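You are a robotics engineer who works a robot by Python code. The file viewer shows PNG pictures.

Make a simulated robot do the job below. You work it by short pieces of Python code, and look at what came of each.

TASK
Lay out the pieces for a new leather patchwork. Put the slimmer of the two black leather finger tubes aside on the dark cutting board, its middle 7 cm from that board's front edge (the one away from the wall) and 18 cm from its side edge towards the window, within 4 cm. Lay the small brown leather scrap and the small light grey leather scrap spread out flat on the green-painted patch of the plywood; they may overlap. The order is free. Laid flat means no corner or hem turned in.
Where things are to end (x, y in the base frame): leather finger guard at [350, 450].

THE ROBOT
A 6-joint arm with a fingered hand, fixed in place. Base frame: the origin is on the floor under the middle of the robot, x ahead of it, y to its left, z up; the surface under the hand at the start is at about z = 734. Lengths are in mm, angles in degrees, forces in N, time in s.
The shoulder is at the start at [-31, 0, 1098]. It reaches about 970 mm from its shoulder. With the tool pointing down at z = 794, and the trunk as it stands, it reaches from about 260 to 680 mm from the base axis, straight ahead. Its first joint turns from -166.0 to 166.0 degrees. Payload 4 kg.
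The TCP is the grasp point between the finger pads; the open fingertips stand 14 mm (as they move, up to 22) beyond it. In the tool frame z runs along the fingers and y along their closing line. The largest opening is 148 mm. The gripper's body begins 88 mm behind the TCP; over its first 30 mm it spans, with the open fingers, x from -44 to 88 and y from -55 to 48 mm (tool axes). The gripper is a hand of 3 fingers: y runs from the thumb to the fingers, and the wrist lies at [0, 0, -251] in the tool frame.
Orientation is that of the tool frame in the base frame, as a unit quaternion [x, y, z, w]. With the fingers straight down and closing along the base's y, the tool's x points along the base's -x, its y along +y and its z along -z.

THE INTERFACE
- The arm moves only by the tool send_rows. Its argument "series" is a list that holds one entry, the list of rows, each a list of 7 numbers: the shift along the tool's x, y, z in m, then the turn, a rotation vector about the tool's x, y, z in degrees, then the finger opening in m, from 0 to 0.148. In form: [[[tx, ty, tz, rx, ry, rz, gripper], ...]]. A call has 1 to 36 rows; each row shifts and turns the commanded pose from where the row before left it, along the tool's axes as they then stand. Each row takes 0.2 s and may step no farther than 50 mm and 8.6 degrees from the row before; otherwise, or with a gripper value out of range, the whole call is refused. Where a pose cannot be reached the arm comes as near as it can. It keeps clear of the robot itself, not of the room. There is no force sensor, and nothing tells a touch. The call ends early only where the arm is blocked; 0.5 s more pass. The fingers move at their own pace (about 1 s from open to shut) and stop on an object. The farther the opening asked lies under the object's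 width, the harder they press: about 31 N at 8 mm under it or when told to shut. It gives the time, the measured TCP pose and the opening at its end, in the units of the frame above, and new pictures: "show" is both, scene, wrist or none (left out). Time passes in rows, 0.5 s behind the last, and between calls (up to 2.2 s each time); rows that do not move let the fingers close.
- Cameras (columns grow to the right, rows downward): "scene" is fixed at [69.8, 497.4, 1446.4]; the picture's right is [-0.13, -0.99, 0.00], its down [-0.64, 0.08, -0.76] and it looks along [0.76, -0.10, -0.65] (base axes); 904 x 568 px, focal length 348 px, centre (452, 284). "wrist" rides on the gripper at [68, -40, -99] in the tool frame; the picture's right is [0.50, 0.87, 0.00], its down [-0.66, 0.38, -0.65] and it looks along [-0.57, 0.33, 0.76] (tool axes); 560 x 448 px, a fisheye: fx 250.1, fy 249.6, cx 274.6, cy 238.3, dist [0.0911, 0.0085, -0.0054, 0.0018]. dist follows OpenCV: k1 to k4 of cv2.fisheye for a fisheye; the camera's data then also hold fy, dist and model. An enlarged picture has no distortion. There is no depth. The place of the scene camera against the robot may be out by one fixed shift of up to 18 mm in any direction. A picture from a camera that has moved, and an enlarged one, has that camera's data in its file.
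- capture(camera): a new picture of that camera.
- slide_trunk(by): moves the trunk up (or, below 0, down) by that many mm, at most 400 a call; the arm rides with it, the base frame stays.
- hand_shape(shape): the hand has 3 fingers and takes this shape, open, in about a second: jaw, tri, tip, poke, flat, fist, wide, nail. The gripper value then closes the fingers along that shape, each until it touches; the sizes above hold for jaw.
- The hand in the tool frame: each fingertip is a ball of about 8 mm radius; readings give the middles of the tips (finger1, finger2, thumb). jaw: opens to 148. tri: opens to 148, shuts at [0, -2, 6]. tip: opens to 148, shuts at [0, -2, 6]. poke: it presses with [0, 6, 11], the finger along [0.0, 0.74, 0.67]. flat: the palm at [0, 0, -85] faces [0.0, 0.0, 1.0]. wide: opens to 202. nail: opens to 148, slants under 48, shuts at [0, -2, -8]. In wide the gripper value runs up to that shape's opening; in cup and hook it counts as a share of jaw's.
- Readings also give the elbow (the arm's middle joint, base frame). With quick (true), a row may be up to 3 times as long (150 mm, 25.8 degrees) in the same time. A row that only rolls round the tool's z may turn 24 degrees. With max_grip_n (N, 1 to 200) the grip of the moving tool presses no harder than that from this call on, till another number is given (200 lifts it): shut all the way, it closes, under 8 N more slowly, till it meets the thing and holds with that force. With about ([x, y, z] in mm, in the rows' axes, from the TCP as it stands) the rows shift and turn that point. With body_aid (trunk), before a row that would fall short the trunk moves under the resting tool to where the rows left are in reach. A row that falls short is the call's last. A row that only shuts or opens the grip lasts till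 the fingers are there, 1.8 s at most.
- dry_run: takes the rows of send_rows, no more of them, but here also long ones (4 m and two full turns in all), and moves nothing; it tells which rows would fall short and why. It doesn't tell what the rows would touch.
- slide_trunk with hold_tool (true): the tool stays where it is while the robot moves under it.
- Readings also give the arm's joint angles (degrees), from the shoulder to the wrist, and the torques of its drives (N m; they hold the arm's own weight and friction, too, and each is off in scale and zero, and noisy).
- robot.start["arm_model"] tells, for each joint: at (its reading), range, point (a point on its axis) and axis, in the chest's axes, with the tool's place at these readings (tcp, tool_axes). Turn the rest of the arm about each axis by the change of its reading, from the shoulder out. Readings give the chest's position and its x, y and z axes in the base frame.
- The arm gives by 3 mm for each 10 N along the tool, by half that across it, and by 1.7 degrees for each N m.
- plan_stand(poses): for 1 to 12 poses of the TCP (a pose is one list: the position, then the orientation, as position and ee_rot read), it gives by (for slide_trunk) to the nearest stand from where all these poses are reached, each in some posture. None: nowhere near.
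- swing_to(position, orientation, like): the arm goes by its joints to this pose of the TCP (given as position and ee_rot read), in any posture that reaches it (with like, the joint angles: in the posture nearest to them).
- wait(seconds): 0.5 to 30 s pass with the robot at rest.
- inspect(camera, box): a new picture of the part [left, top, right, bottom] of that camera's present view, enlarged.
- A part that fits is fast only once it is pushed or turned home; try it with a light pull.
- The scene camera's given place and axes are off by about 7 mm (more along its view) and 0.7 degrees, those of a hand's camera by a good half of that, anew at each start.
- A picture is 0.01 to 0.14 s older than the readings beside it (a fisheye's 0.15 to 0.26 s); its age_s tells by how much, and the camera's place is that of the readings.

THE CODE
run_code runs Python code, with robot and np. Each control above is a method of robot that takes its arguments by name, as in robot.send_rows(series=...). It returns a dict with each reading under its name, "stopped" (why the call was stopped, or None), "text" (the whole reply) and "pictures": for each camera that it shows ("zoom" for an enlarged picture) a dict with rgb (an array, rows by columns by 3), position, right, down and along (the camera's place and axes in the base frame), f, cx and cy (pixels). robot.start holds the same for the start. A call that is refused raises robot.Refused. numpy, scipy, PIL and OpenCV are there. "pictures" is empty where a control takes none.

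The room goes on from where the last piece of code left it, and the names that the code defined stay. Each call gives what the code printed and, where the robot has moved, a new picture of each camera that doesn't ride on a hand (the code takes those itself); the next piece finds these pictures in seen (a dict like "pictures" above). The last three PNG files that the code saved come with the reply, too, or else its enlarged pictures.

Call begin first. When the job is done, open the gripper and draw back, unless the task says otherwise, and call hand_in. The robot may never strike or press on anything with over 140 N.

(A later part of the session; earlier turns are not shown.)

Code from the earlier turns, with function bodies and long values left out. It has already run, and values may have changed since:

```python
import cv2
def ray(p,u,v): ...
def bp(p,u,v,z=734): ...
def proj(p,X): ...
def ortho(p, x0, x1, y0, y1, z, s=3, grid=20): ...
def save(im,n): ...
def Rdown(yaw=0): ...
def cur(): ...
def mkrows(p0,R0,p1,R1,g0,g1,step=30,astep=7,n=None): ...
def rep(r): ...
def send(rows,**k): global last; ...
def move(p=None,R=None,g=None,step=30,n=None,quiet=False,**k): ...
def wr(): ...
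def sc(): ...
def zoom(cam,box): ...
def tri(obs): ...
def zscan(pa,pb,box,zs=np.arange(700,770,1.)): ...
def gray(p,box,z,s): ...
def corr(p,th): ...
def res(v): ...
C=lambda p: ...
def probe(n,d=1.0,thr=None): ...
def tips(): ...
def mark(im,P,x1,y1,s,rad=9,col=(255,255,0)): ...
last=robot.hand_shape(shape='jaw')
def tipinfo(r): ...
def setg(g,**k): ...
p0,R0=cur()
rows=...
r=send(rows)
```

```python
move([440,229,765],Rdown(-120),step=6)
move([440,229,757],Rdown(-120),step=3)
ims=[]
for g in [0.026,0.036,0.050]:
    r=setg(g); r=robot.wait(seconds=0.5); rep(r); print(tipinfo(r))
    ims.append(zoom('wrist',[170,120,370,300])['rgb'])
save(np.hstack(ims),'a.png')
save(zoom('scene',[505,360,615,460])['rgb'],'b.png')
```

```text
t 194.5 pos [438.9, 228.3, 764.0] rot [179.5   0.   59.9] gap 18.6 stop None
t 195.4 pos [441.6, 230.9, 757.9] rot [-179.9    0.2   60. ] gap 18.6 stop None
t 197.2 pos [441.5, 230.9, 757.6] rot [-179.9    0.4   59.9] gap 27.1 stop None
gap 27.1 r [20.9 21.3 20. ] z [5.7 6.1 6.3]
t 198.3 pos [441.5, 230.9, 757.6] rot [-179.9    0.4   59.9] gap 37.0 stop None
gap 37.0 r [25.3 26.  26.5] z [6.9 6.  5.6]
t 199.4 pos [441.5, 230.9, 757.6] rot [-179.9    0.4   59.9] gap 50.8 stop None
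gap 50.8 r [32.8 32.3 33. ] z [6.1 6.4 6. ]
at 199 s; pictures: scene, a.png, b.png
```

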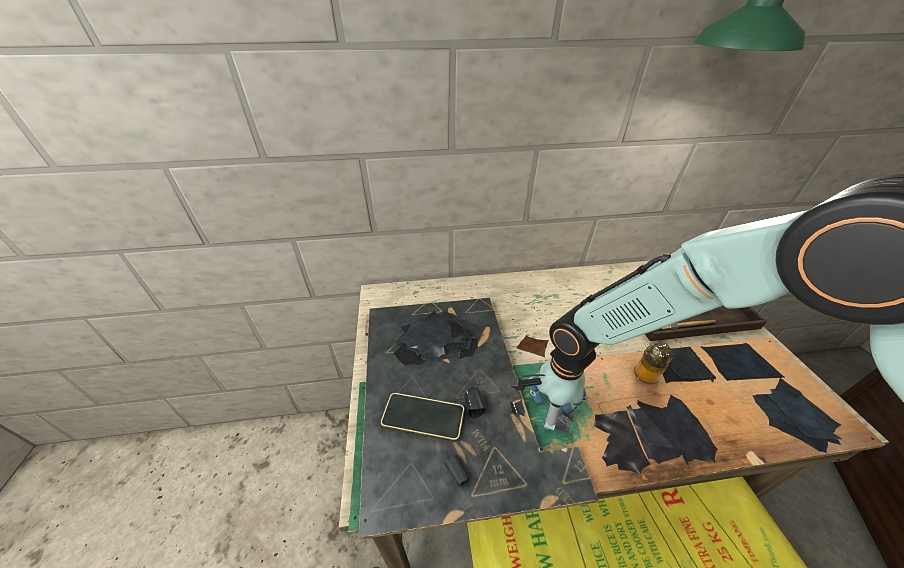

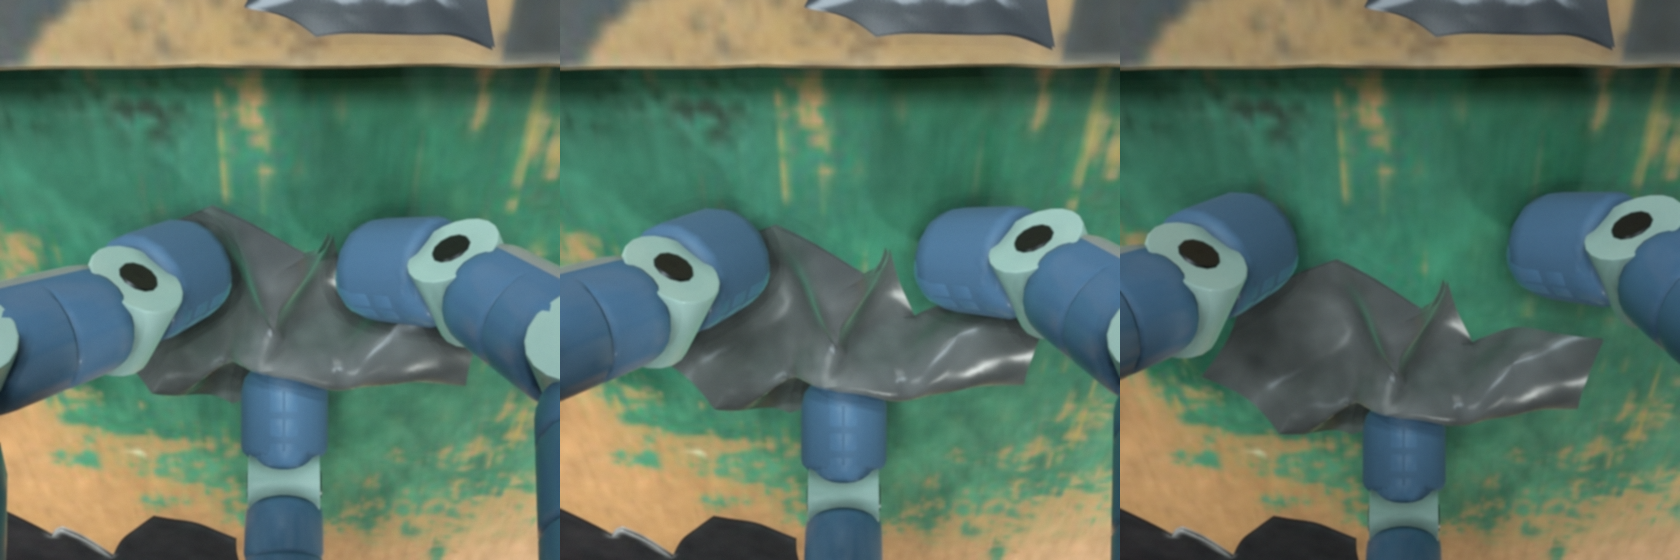

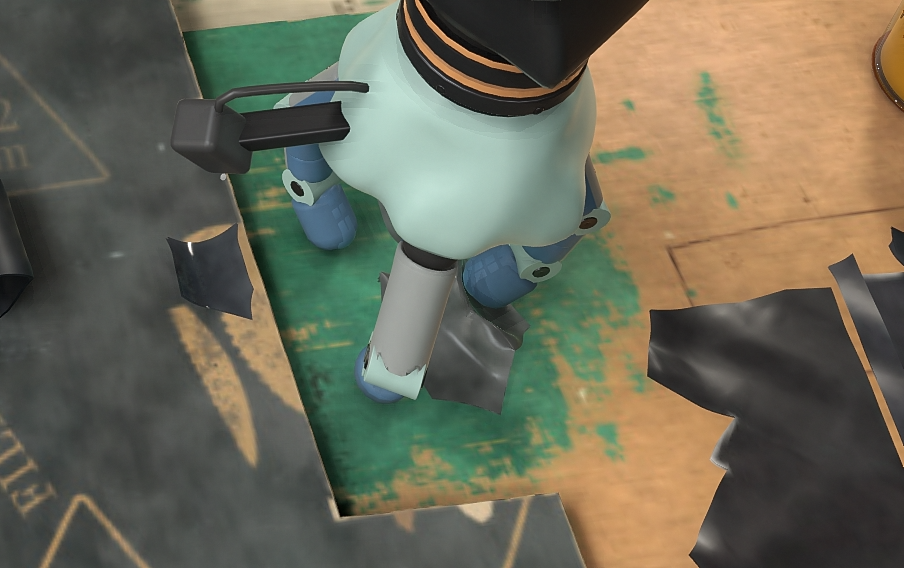

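```python
r=send([[0,0,-0.004,0,0,0,0.05]]*4+[[0,0,-0.012,0,0,0,0.05]]*2); rep(r)
a=wr()['rgb']
move([445,215,830],Rdown(-120),g=0.12)
robot.wait(seconds=1)
W=wr(); u,v=proj(C(W),[445,215,738])[0]
Z1=zoom('wrist',[u-90,v-80,u+90,v+80])
save(np.hstack([cv2.resize(a,(700,560)),Z1['rgb']]),'a.png')
save(ortho(C(Z1),370,520,150,290,738,s=5,grid=10),'c.png')
save(zoom('scene',[525,375,600,450])['rgb'],'b.png')
```

```text
t 201.0 pos [441.7, 228.6, 798.6] rot [-180.     0.3   59.9] gap 51.1 stop None
t 202.3 pos [444.3, 215.8, 828.4] rot [-179.8   -0.4   60. ] gap 111.4 stop None
at 204 s; pictures: scene, a.png, c.png, b.png
```

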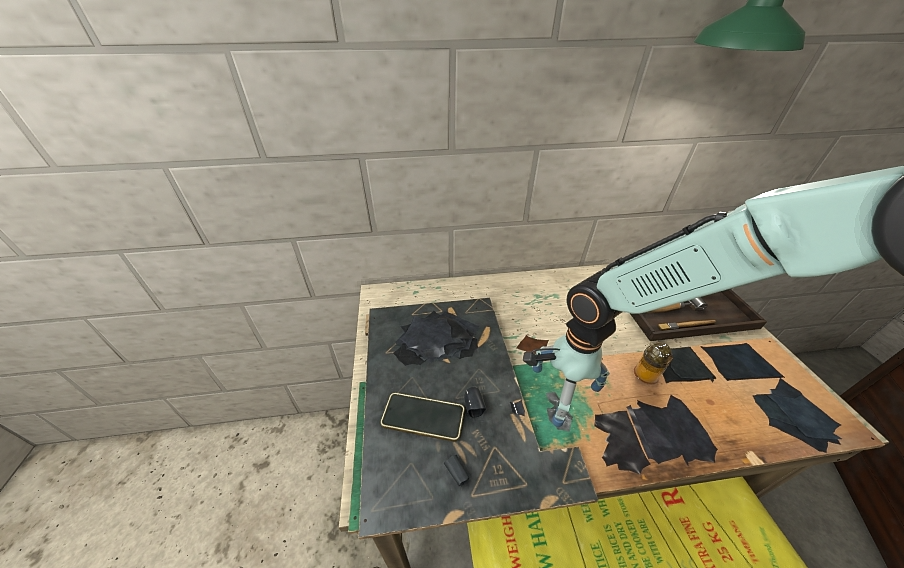

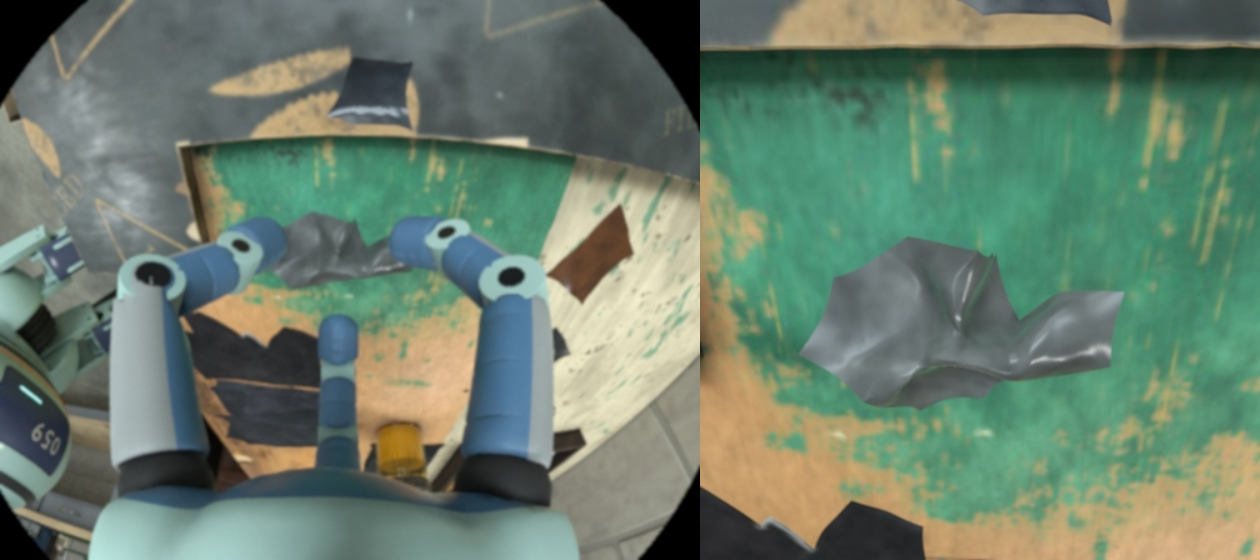

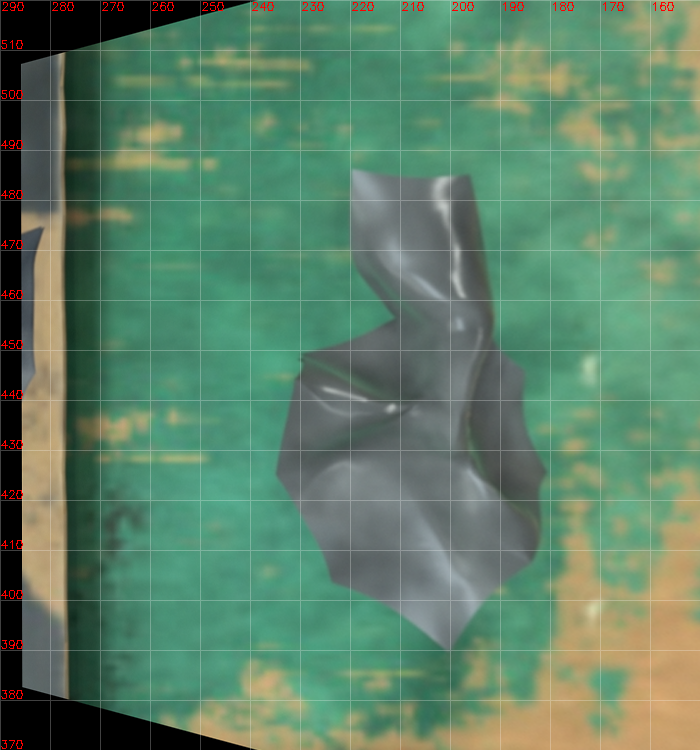

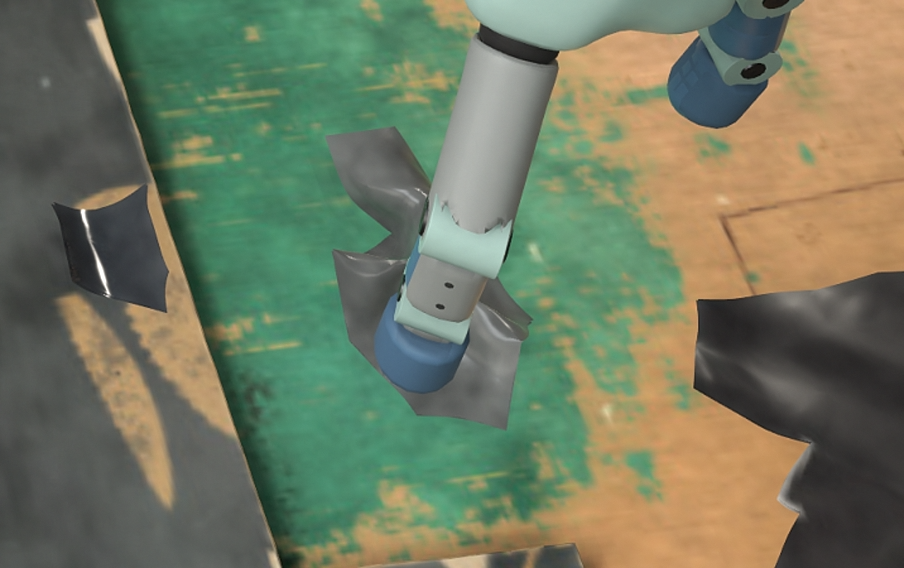

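```python
def look(ctr,yaw,z=820,half=75,off=(0,0),g=0.148):
    move([ctr[0]+off[0],ctr[1]+off[1],z],Rdown(yaw),g=g,quiet=True)
    W=wr(); u,v=proj(C(W),ctr)[0]
    return zoom('wrist',[max(0,u-half),max(0,v-half),min(560,u+half),min(448,v+half)])
Z2=look([440,208,740],-30,off=(-30,0))
Z3=look([440,208,740],60,off=(0,-40))
ZS=zoom('scene',[525,380,595,440])
save(np.hstack([Z2['rgb'],Z3['rgb']]),'a.png'); save(ZS['rgb'],'b.png')
save(np.hstack([ortho(C(Z),380,500,165,255,738,s=5.5,grid=10) for Z in (Z1,Z2,Z3)]),'c.png')
```

```text
at 211 s; pictures: scene, a.png, b.png, c.png
```

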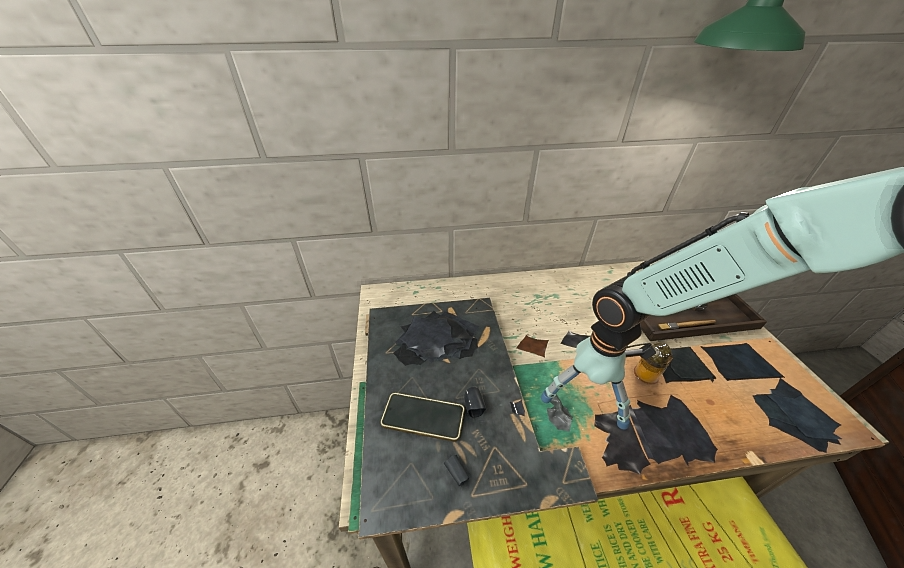

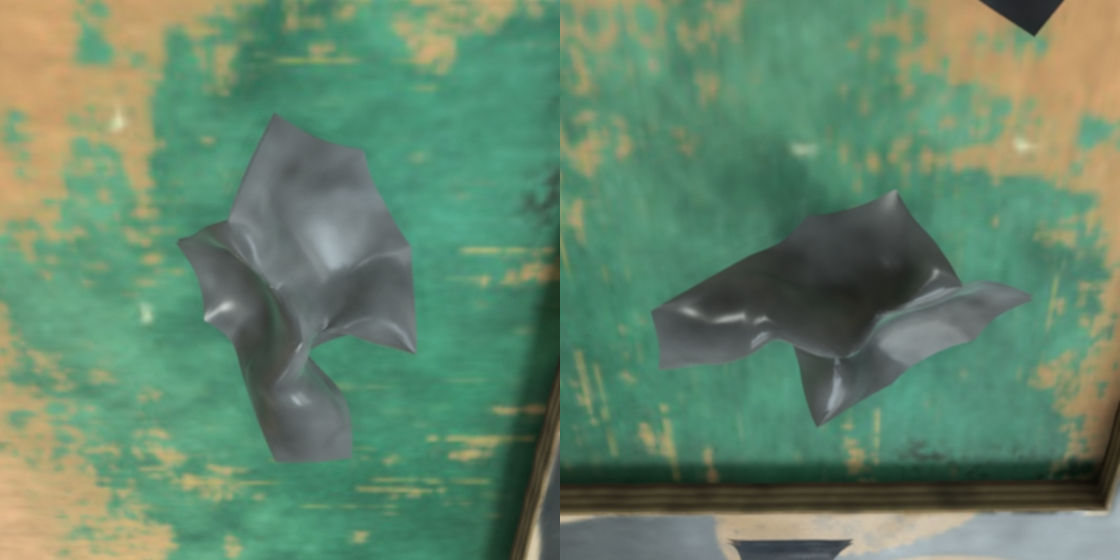

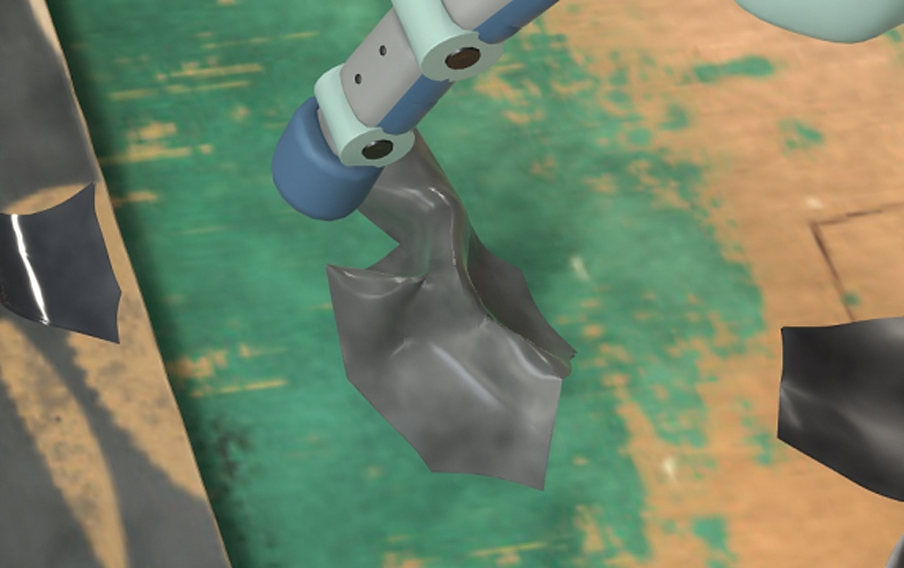

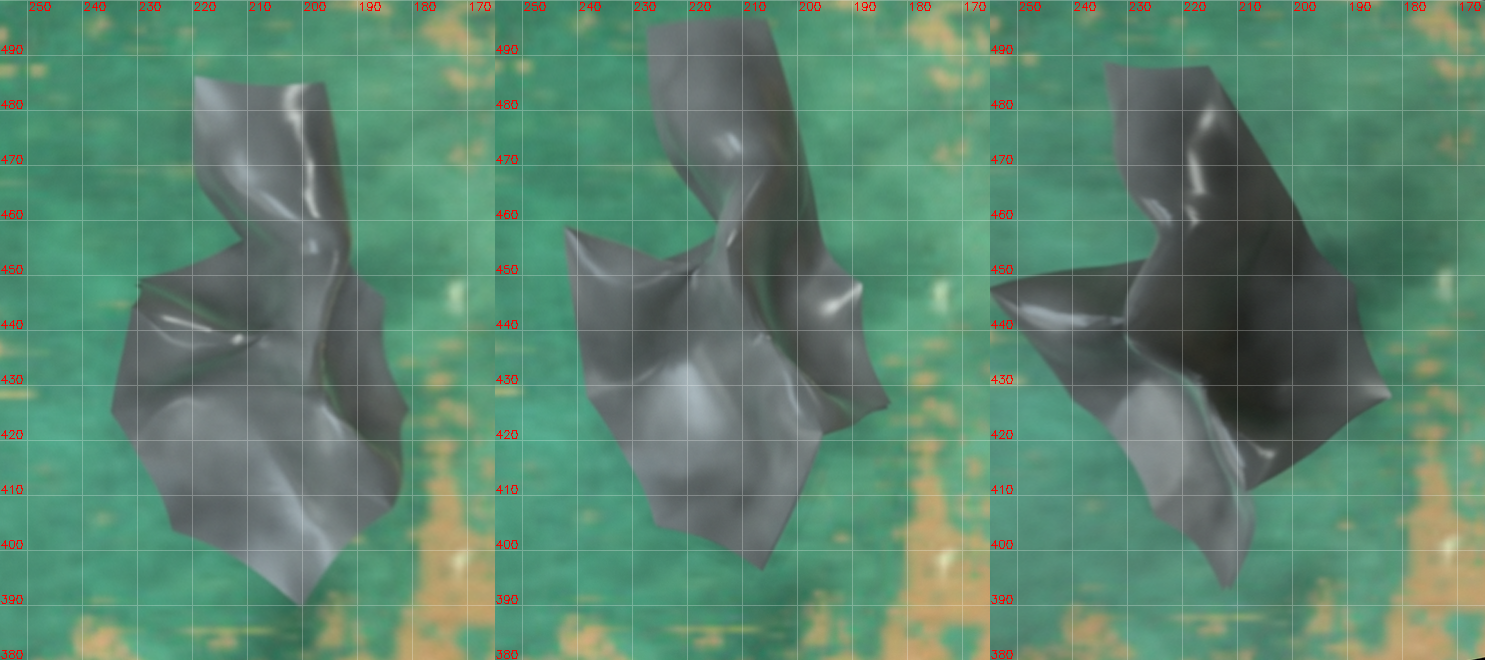

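```python
move([440,215,830],Rdown(-30),g=0.022,quiet=True)
move([440,215,815],Rdown(-120),g=0.022)
move([440,215,785],Rdown(-120),step=10)
ims=[zoom('wrist',[170,120,370,300])['rgb']]
move([440,215,768],Rdown(-120),step=4); robot.wait(seconds=.5); ims.append(zoom('wrist',[170,120,370,300])['rgb'])
move([440,215,758],Rdown(-120),step=2.5); robot.wait(seconds=.5); ims.append(zoom('wrist',[170,120,370,300])['rgb'])
print(tipinfo(last),last['joint torques'])
save(np.hstack(ims),'a.png')
```

```text
t 216.8 pos [439.9, 214.9, 814.1] rot [-179.9   -0.1   60.1] gap 22.1 stop None
t 217.8 pos [439.6, 215.3, 785.6] rot [-179.7   -0.    60.3] gap 22.1 stop None
t 219.1 pos [439.6, 215.1, 767.6] rot [-179.9    0.1   59.8] gap 22.1 stop None
t 220.7 pos [441.5, 214.7, 758.6] rot [-179.9    0.1   59.8] gap 22.1 stop None
gap 22.1 r [19.  18.8 19.1] z [6.2 5.9 6. ] [-1.46, -22.38, 0.68, -2.51, -0.13, -0.02, 0.29]
at 221 s; pictures: scene, a.png
```

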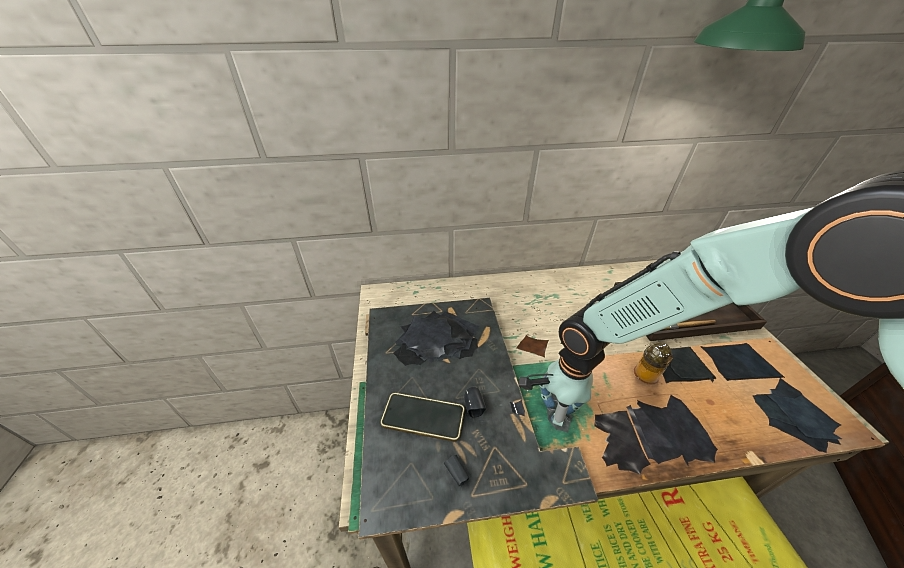

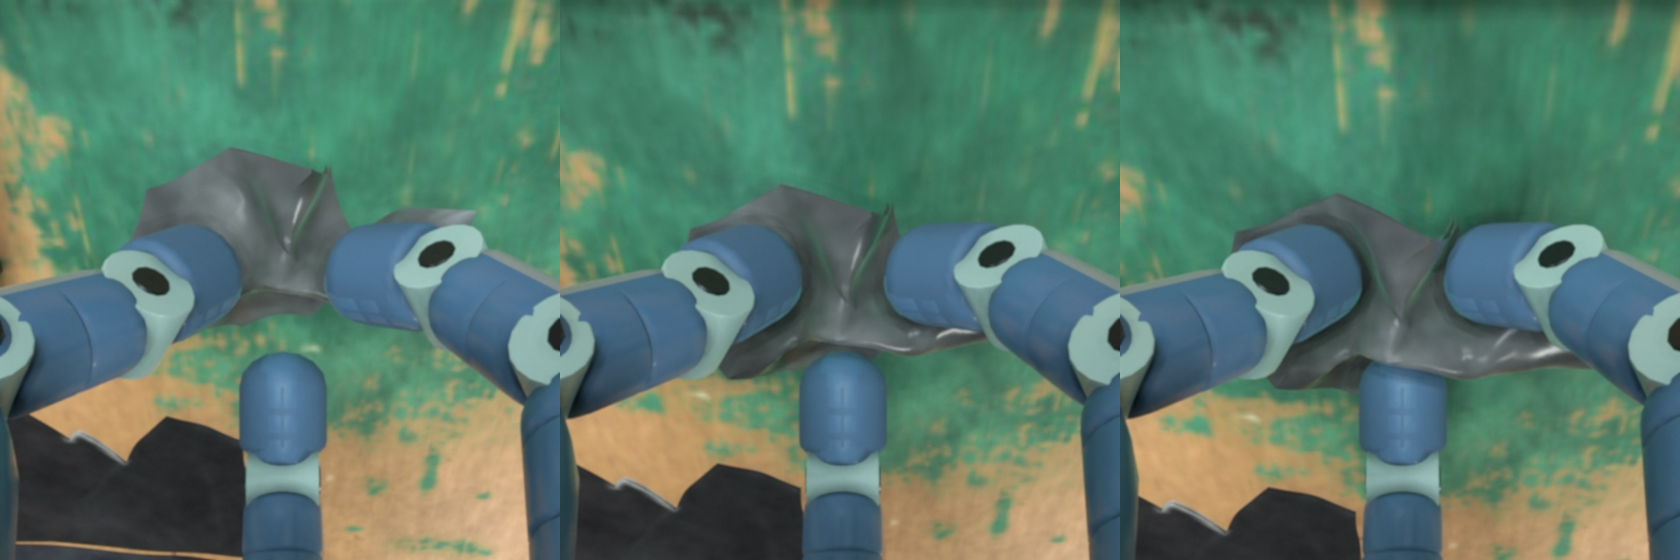

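```python
r=send([[0,0,0.002,0,0,0,0.022],[0,0,0.0018,0,0,0,0.022]]); rep(r); print(tipinfo(r),r['joint torques'])
ims=[]
for g in [0.030,0.038,0.046]:
    r=setg(g); r=robot.wait(seconds=0.5); rep(r); print(tipinfo(r),r['joint torques'])
    ims.append(zoom('wrist',[170,120,370,300])['rgb'])
save(np.hstack(ims),'a.png')
```

```text
t 221.9 pos [440.5, 214.1, 755.6] rot [-179.9    0.1   59.8] gap 22.4 stop None
gap 22.4 r [19.  18.8 18.4] z [6.2 5.9 6.2] [-1.96, -20.64, 0.98, -2.81, 0.05, -0.09, 0.29]
t 223.2 pos [440.8, 214.2, 755.6] rot [179.7  -0.2  59.6] gap 31.5 stop None
gap 31.5 r [23.1 23.2 22.8] z [5.9 5.6 5.8] [-1.44, -21.46, 0.92, -1.62, 0.08, 0.15, 0.21]
t 224.6 pos [441.1, 215.4, 754.6] rot [179.7  -0.2  59.7] gap 31.9 stop None
gap 31.9 r [13.3 16.1 18.9] z [2.  1.6 2. ] [-1.31, -23.1, 0.73, -2.6, -0.07, -0.06, 0.22]
t 227.1 pos [441.5, 215.4, 754.6] rot [179.5  -0.2  59.7] gap 32.9 stop None
gap 32.9 r [19.7 20.  22. ] z [3.8 3.9 4.8] [-0.99, -22.28, 0.34, -2.43, -0.09, 0.13, 0.29]
at 227 s; pictures: scene, a.png
```

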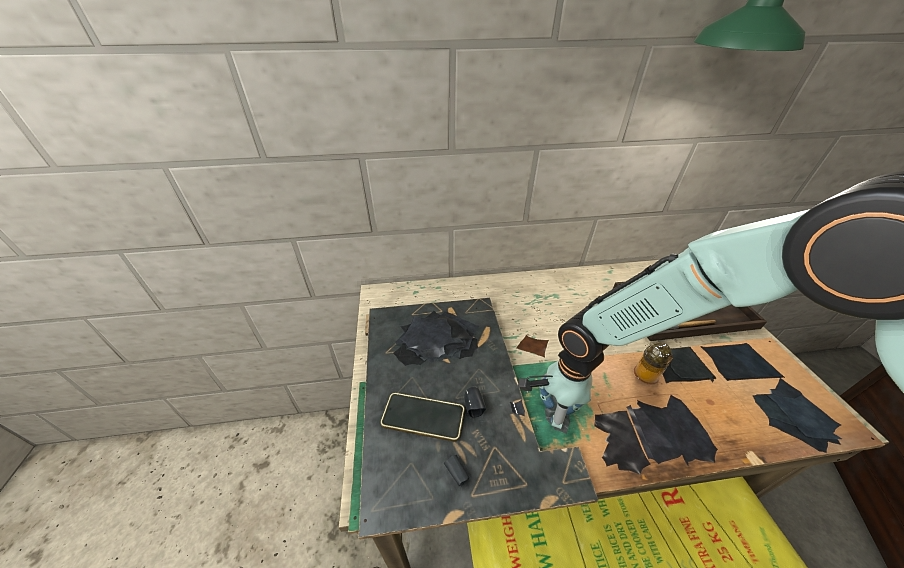

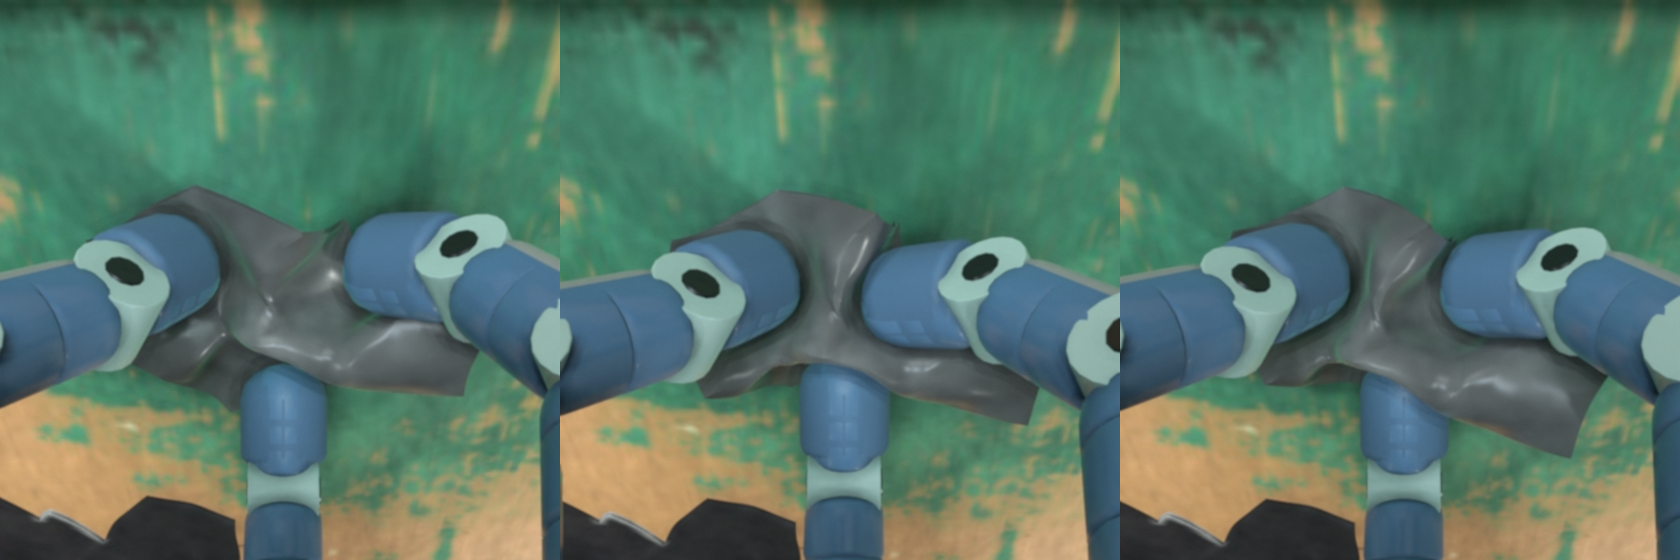

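```python
ims=[]
r=setg(0.058,max_grip_n=1); rep(r); print(tipinfo(r),r['joint torques'])
for i in range(2):
    r=robot.wait(seconds=0.6); last=r; rep(r); print(tipinfo(r),r['joint torques'])
    ims.append(zoom('wrist',[160,110,380,310])['rgb'])
save(np.hstack(ims),'a.png')
```

```text
t 228.4 pos [440.2, 214.8, 754.9] rot [179.9  -0.2  59.7] gap 61.2 stop None
gap 61.2 r [37.  37.4 39.7] z [5.6 5.9 6.7] [-1.72, -20.43, 0.89, -2.27, 0.03, 0.08, 0.26]
t 229.0 pos [439.8, 215.0, 755.0] rot [179.8  -0.1  59.9] gap 60.1 stop None
gap 60.1 r [37.  37.4 39.3] z [5.7 5.9 6.3] [-1.11, -20.16, 0.88, -2.42, -0.24, -0.1, 0.17]
t 229.8 pos [439.7, 215.0, 755.0] rot [179.8  -0.1  59.9] gap 57.8 stop None
gap 57.8 r [37.  37.4 36.7] z [5.7 5.9 6. ] [-0.66, -20.7, 0.64, -2.42, -0.24, -0.23, 0.21]
at 230 s; pictures: scene, a.png
```

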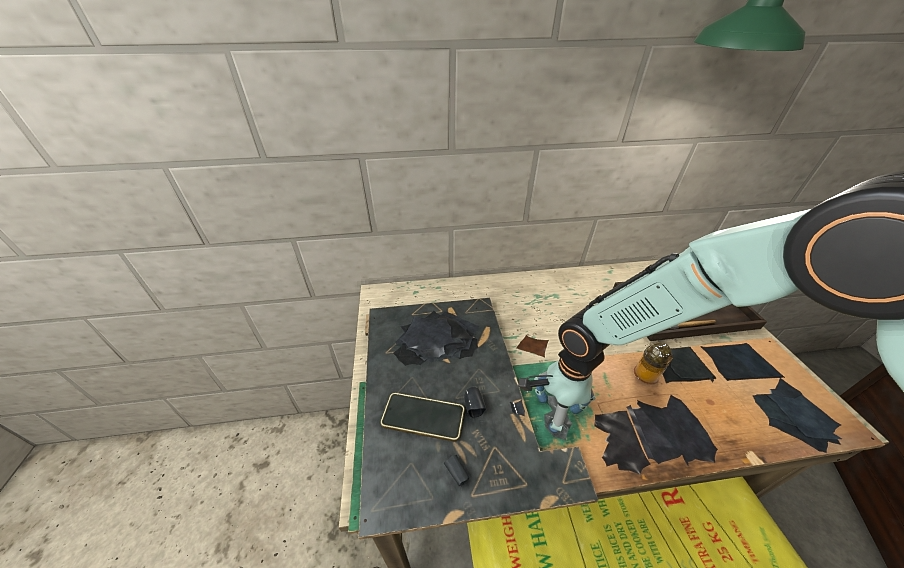

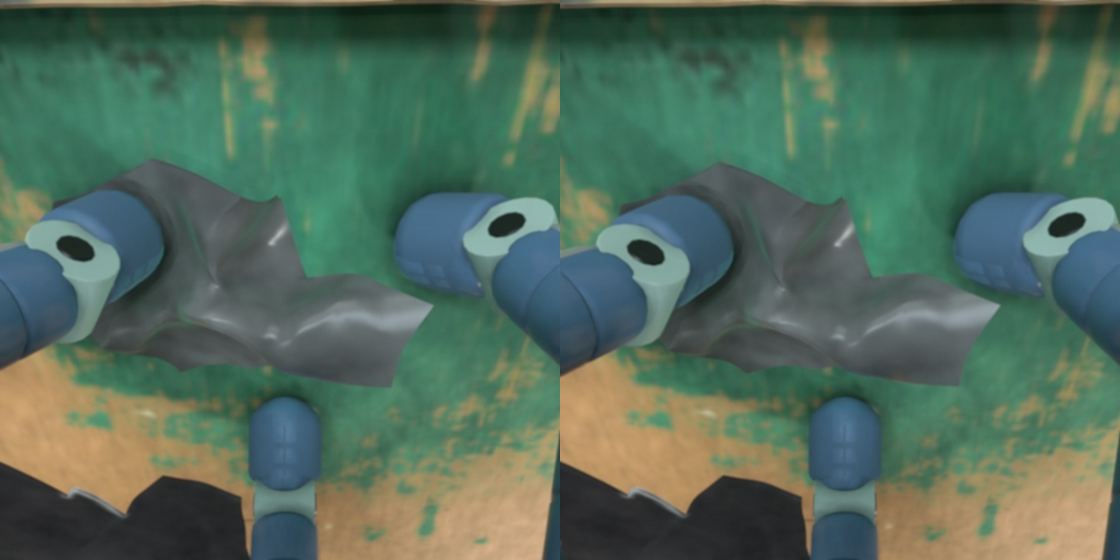

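```python
r=send([[0,0,-0.005,0,0,0,0.058]]*2+[[0,0,-0.015,0,0,0,0.058]]*3,max_grip_n=200); rep(r)
def survey(ctr,box=None,s=5):
    Z1=look(ctr,-120,z=825)
    Z2=look(ctr,-30,off=(-30,0))
    Z3=look(ctr,60,off=(0,-30))
    box=box or (ctr[0]-65,ctr[0]+65,ctr[1]-50,ctr[1]+50)
    save(np.hstack([Z['rgb'] for Z in (Z1,Z2,Z3)]),'a.png')
    save(np.hstack([ortho(C(Z),*box,737,s=s,grid=10) for Z in (Z1,Z2,Z3)]),'c.png')
    return Z1,Z2,Z3
Z1,Z2,Z3=survey([435,215,740])
```

```text
t 231.1 pos [439.7, 214.7, 809.3] rot [179.6  -0.3  59.7] gap 57.8 stop None
at 239 s; pictures: scene, a.png, c.png
```

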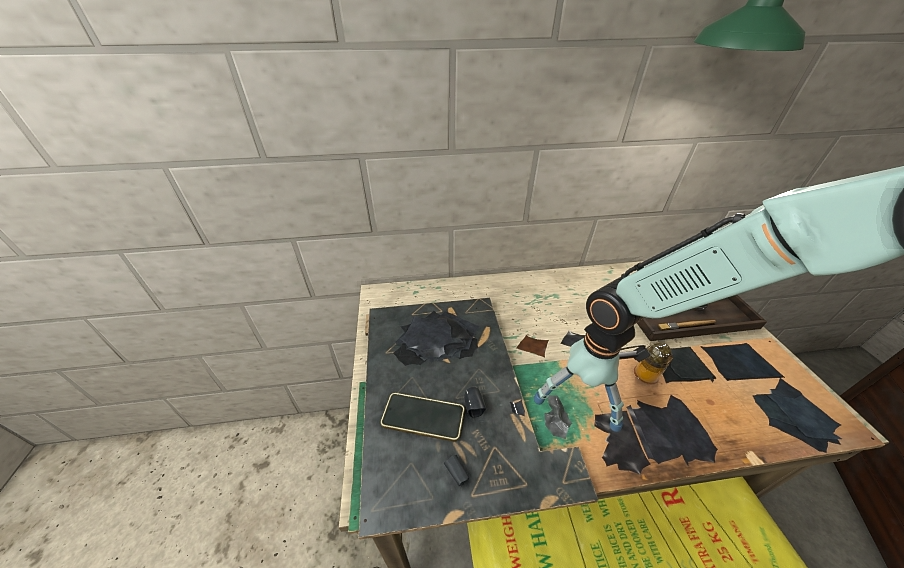

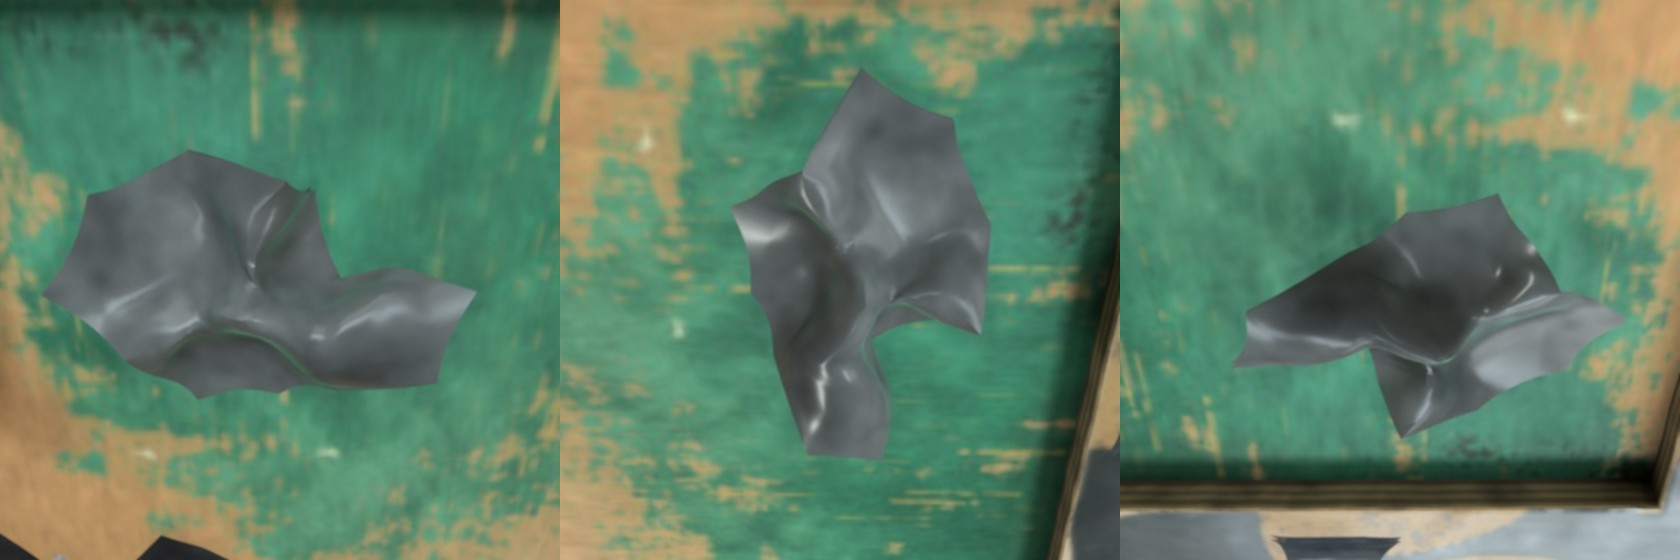

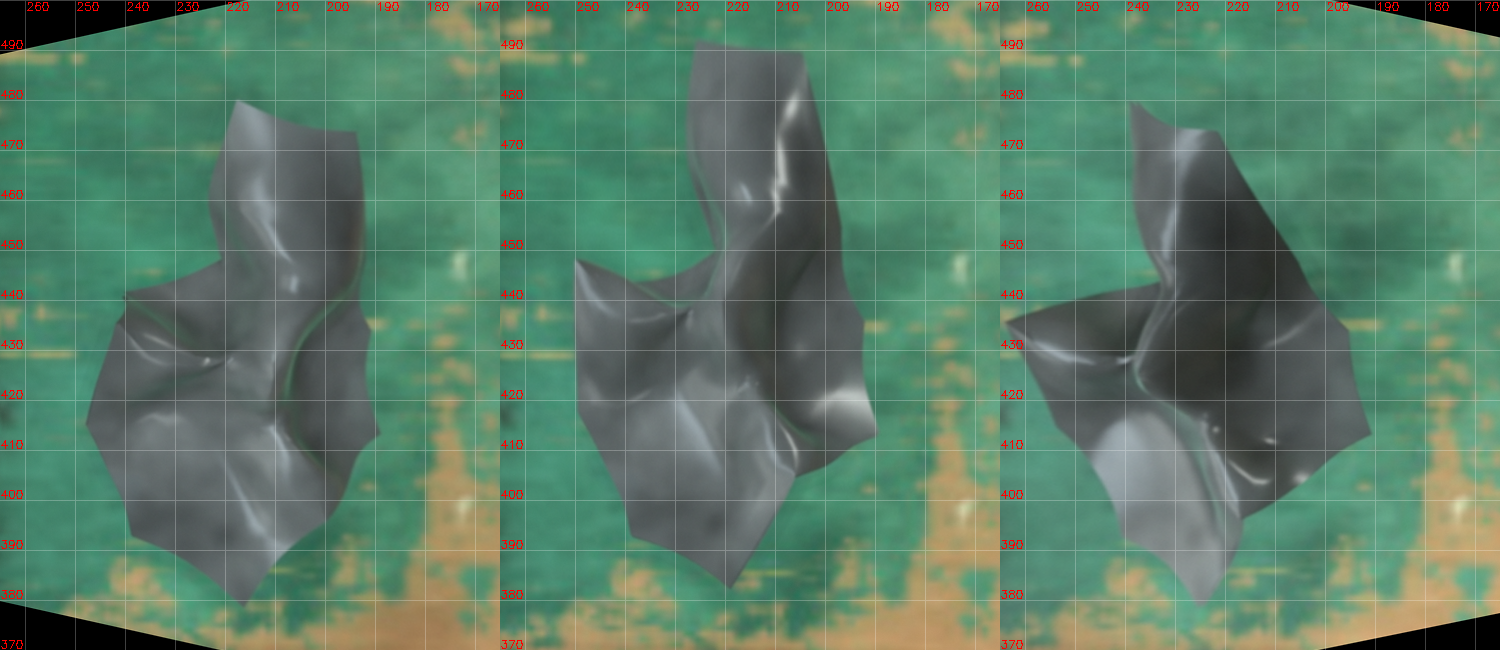

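```python
move([428,221,820],Rdown(-30),g=0.0,quiet=True)
move([428,221,790],Rdown(-30),step=12)
ims=[]
for z in [772,764,757,754]:
    move([428,221,z],Rdown(-30),step=3); robot.wait(seconds=.5); print(last['joint torques'])
    ims.append(zoom('wrist',[170,120,370,320])['rgb'])
save(np.hstack(ims[1:]),'a.png'); save(zoom('scene',[520,380,600,450])['rgb'],'b.png')
robot.wait(seconds=2)
move([428,221,790],Rdown(-30),step=6)
Z2=look([430,220,740],-30,off=(-30,0))
save(np.hstack([Z2['rgb'],cv2.resize(ortho(C(Z2),365,495,165,275,737,s=5,grid=10),(474,560))]),'c.png')
```

```text
t 243.5 pos [427.3, 220.1, 790.2] rot [-179.8   -0.3  150.1] gap 34.5 stop None
t 245.6 pos [426.7, 221.0, 771.6] rot [-179.9    0.3  150.2] gap 0.0 stop None
[-1.46, -22.26, 0.76, -2.84, 0.01, 0.11, 0.23]
t 247.0 pos [428.1, 221.4, 764.2] rot [179.7  -0.1 149.6] gap 0.0 stop None
[-1.43, -21.92, 0.3, -2.37, 0.02, 0.04, 0.35]
t 248.4 pos [427.6, 222.0, 758.4] rot [-179.8    0.2  150.1] gap 0.0 stop None
[-1.34, -20.86, 0.7, -2.27, -0.15, -0.03, 0.27]
t 249.9 pos [427.7, 220.1, 756.2] rot [179.7  -0.3 150.1] gap 0.0 stop None
[-0.32, -16.83, 0.78, -1.49, -0.3, -0.01, 0.27]
t 253.8 pos [428.2, 222.4, 785.0] rot [-179.8    0.1  150. ] gap 0.0 stop None
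at 255 s; pictures: scene, a.png, b.png, c.png
```

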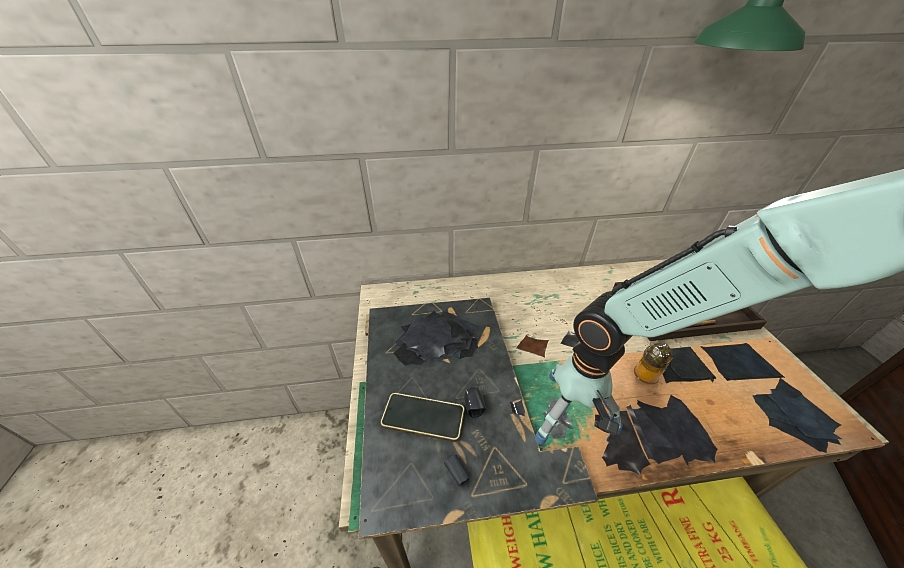

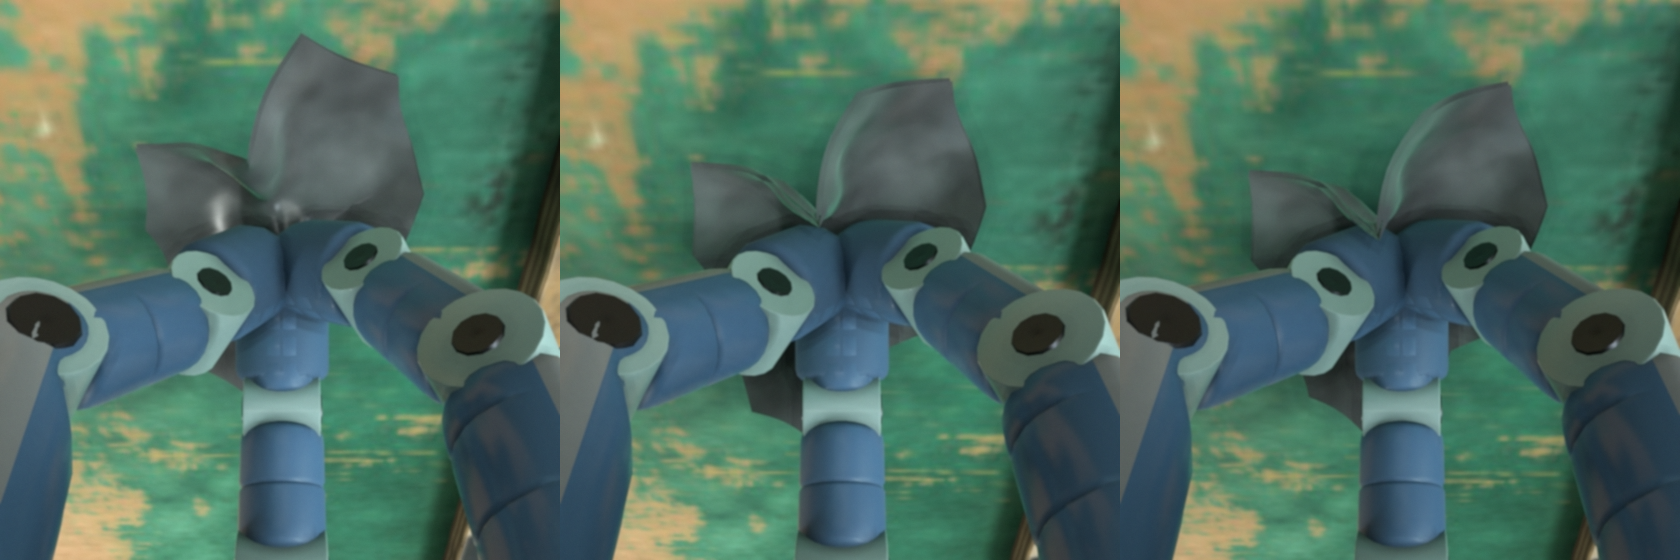

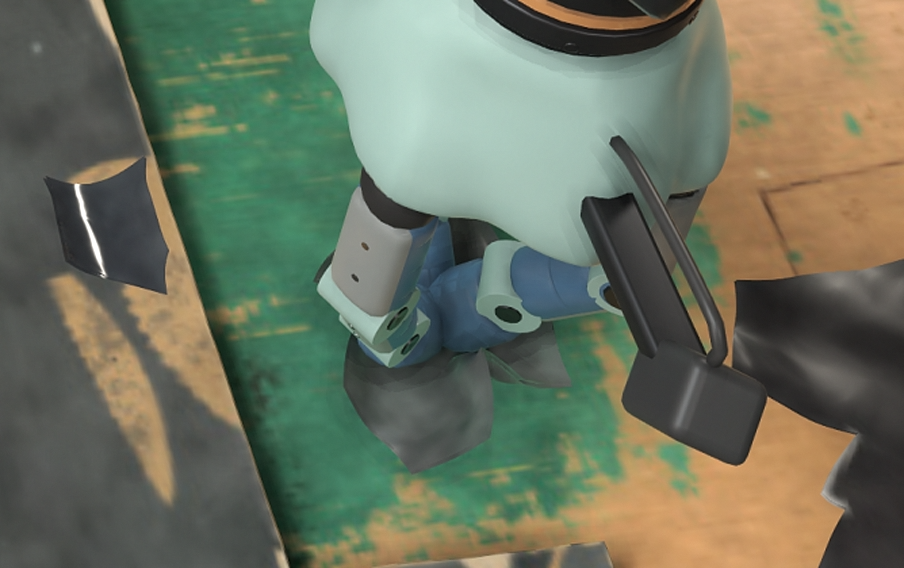

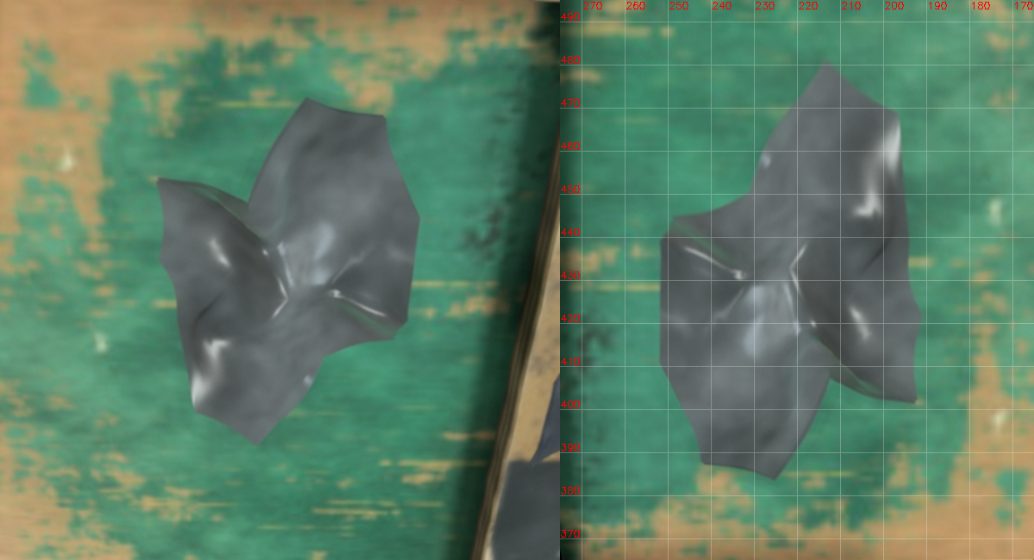

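```python
def spread(x,y,yaw,g0,g1,zp,pics=True,zhi=800):
    move([x,y,max(zhi,last['position'][2])],Rdown(yaw),g=g0,quiet=True,max_grip_n=200)
    for _ in range(4):
        if abs(last['finger_gap']-g0*1000)<4: break
        globals()['last']=robot.wait(seconds=0.5)
    move([x,y,782],Rdown(yaw),step=12,quiet=True)
    move([x,y,763],Rdown(yaw),step=5,quiet=True,max_grip_n=1)
    dz=last['position'][2]-zp
    r=send([[0,0,dz/3000,0,0,0,g0]]*3); rep(r); print(tipinfo(r),r['joint torques'])
    ims=[zoom('wrist',[160,110,380,320])['rgb']]
    r=setg(g1); rep(r); print(tipinfo(r),r['joint torques'])
    r=robot.wait(seconds=0.7)
    ims.append(zoom('wrist',[160,110,380,320])['rgb'])
    r=send([[0,0,-0.005,0,0,0,g1]]*2+[[0,0,-0.015,0,0,0,g1]]*2)
    robot.wait(seconds=0.5)
    ims.append(zoom('wrist',[160,90,380,300])['rgb'])
    save(np.hstack(ims),'b.png')
spread(428,221,-120,0.0,0.055,753)
Z1,Z2,Z3=survey([430,220,740])
```

```text
t 265.4 pos [428.6, 221.0, 758.6] rot [179.9   0.3  60.3] gap 0.2 stop None
gap 0.2 r [6.7 4.8 8.6] z [7.7 8.1 7.3] [-1.35, -17.65, 0.27, -0.89, 0.09, -0.2, 0.28]
t 267.1 pos [428.8, 221.0, 755.1] rot [-179.9    0.2   60.1] gap 68.3 stop None
gap 68.3 r [41.1 42.1 42.1] z [5.2 5.2 5.9] [-1.04, -20.69, -0.12, -2.04, -0.02, 0.05, 0.29]
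at 278 s; pictures: scene, b.png, a.png, c.png
```

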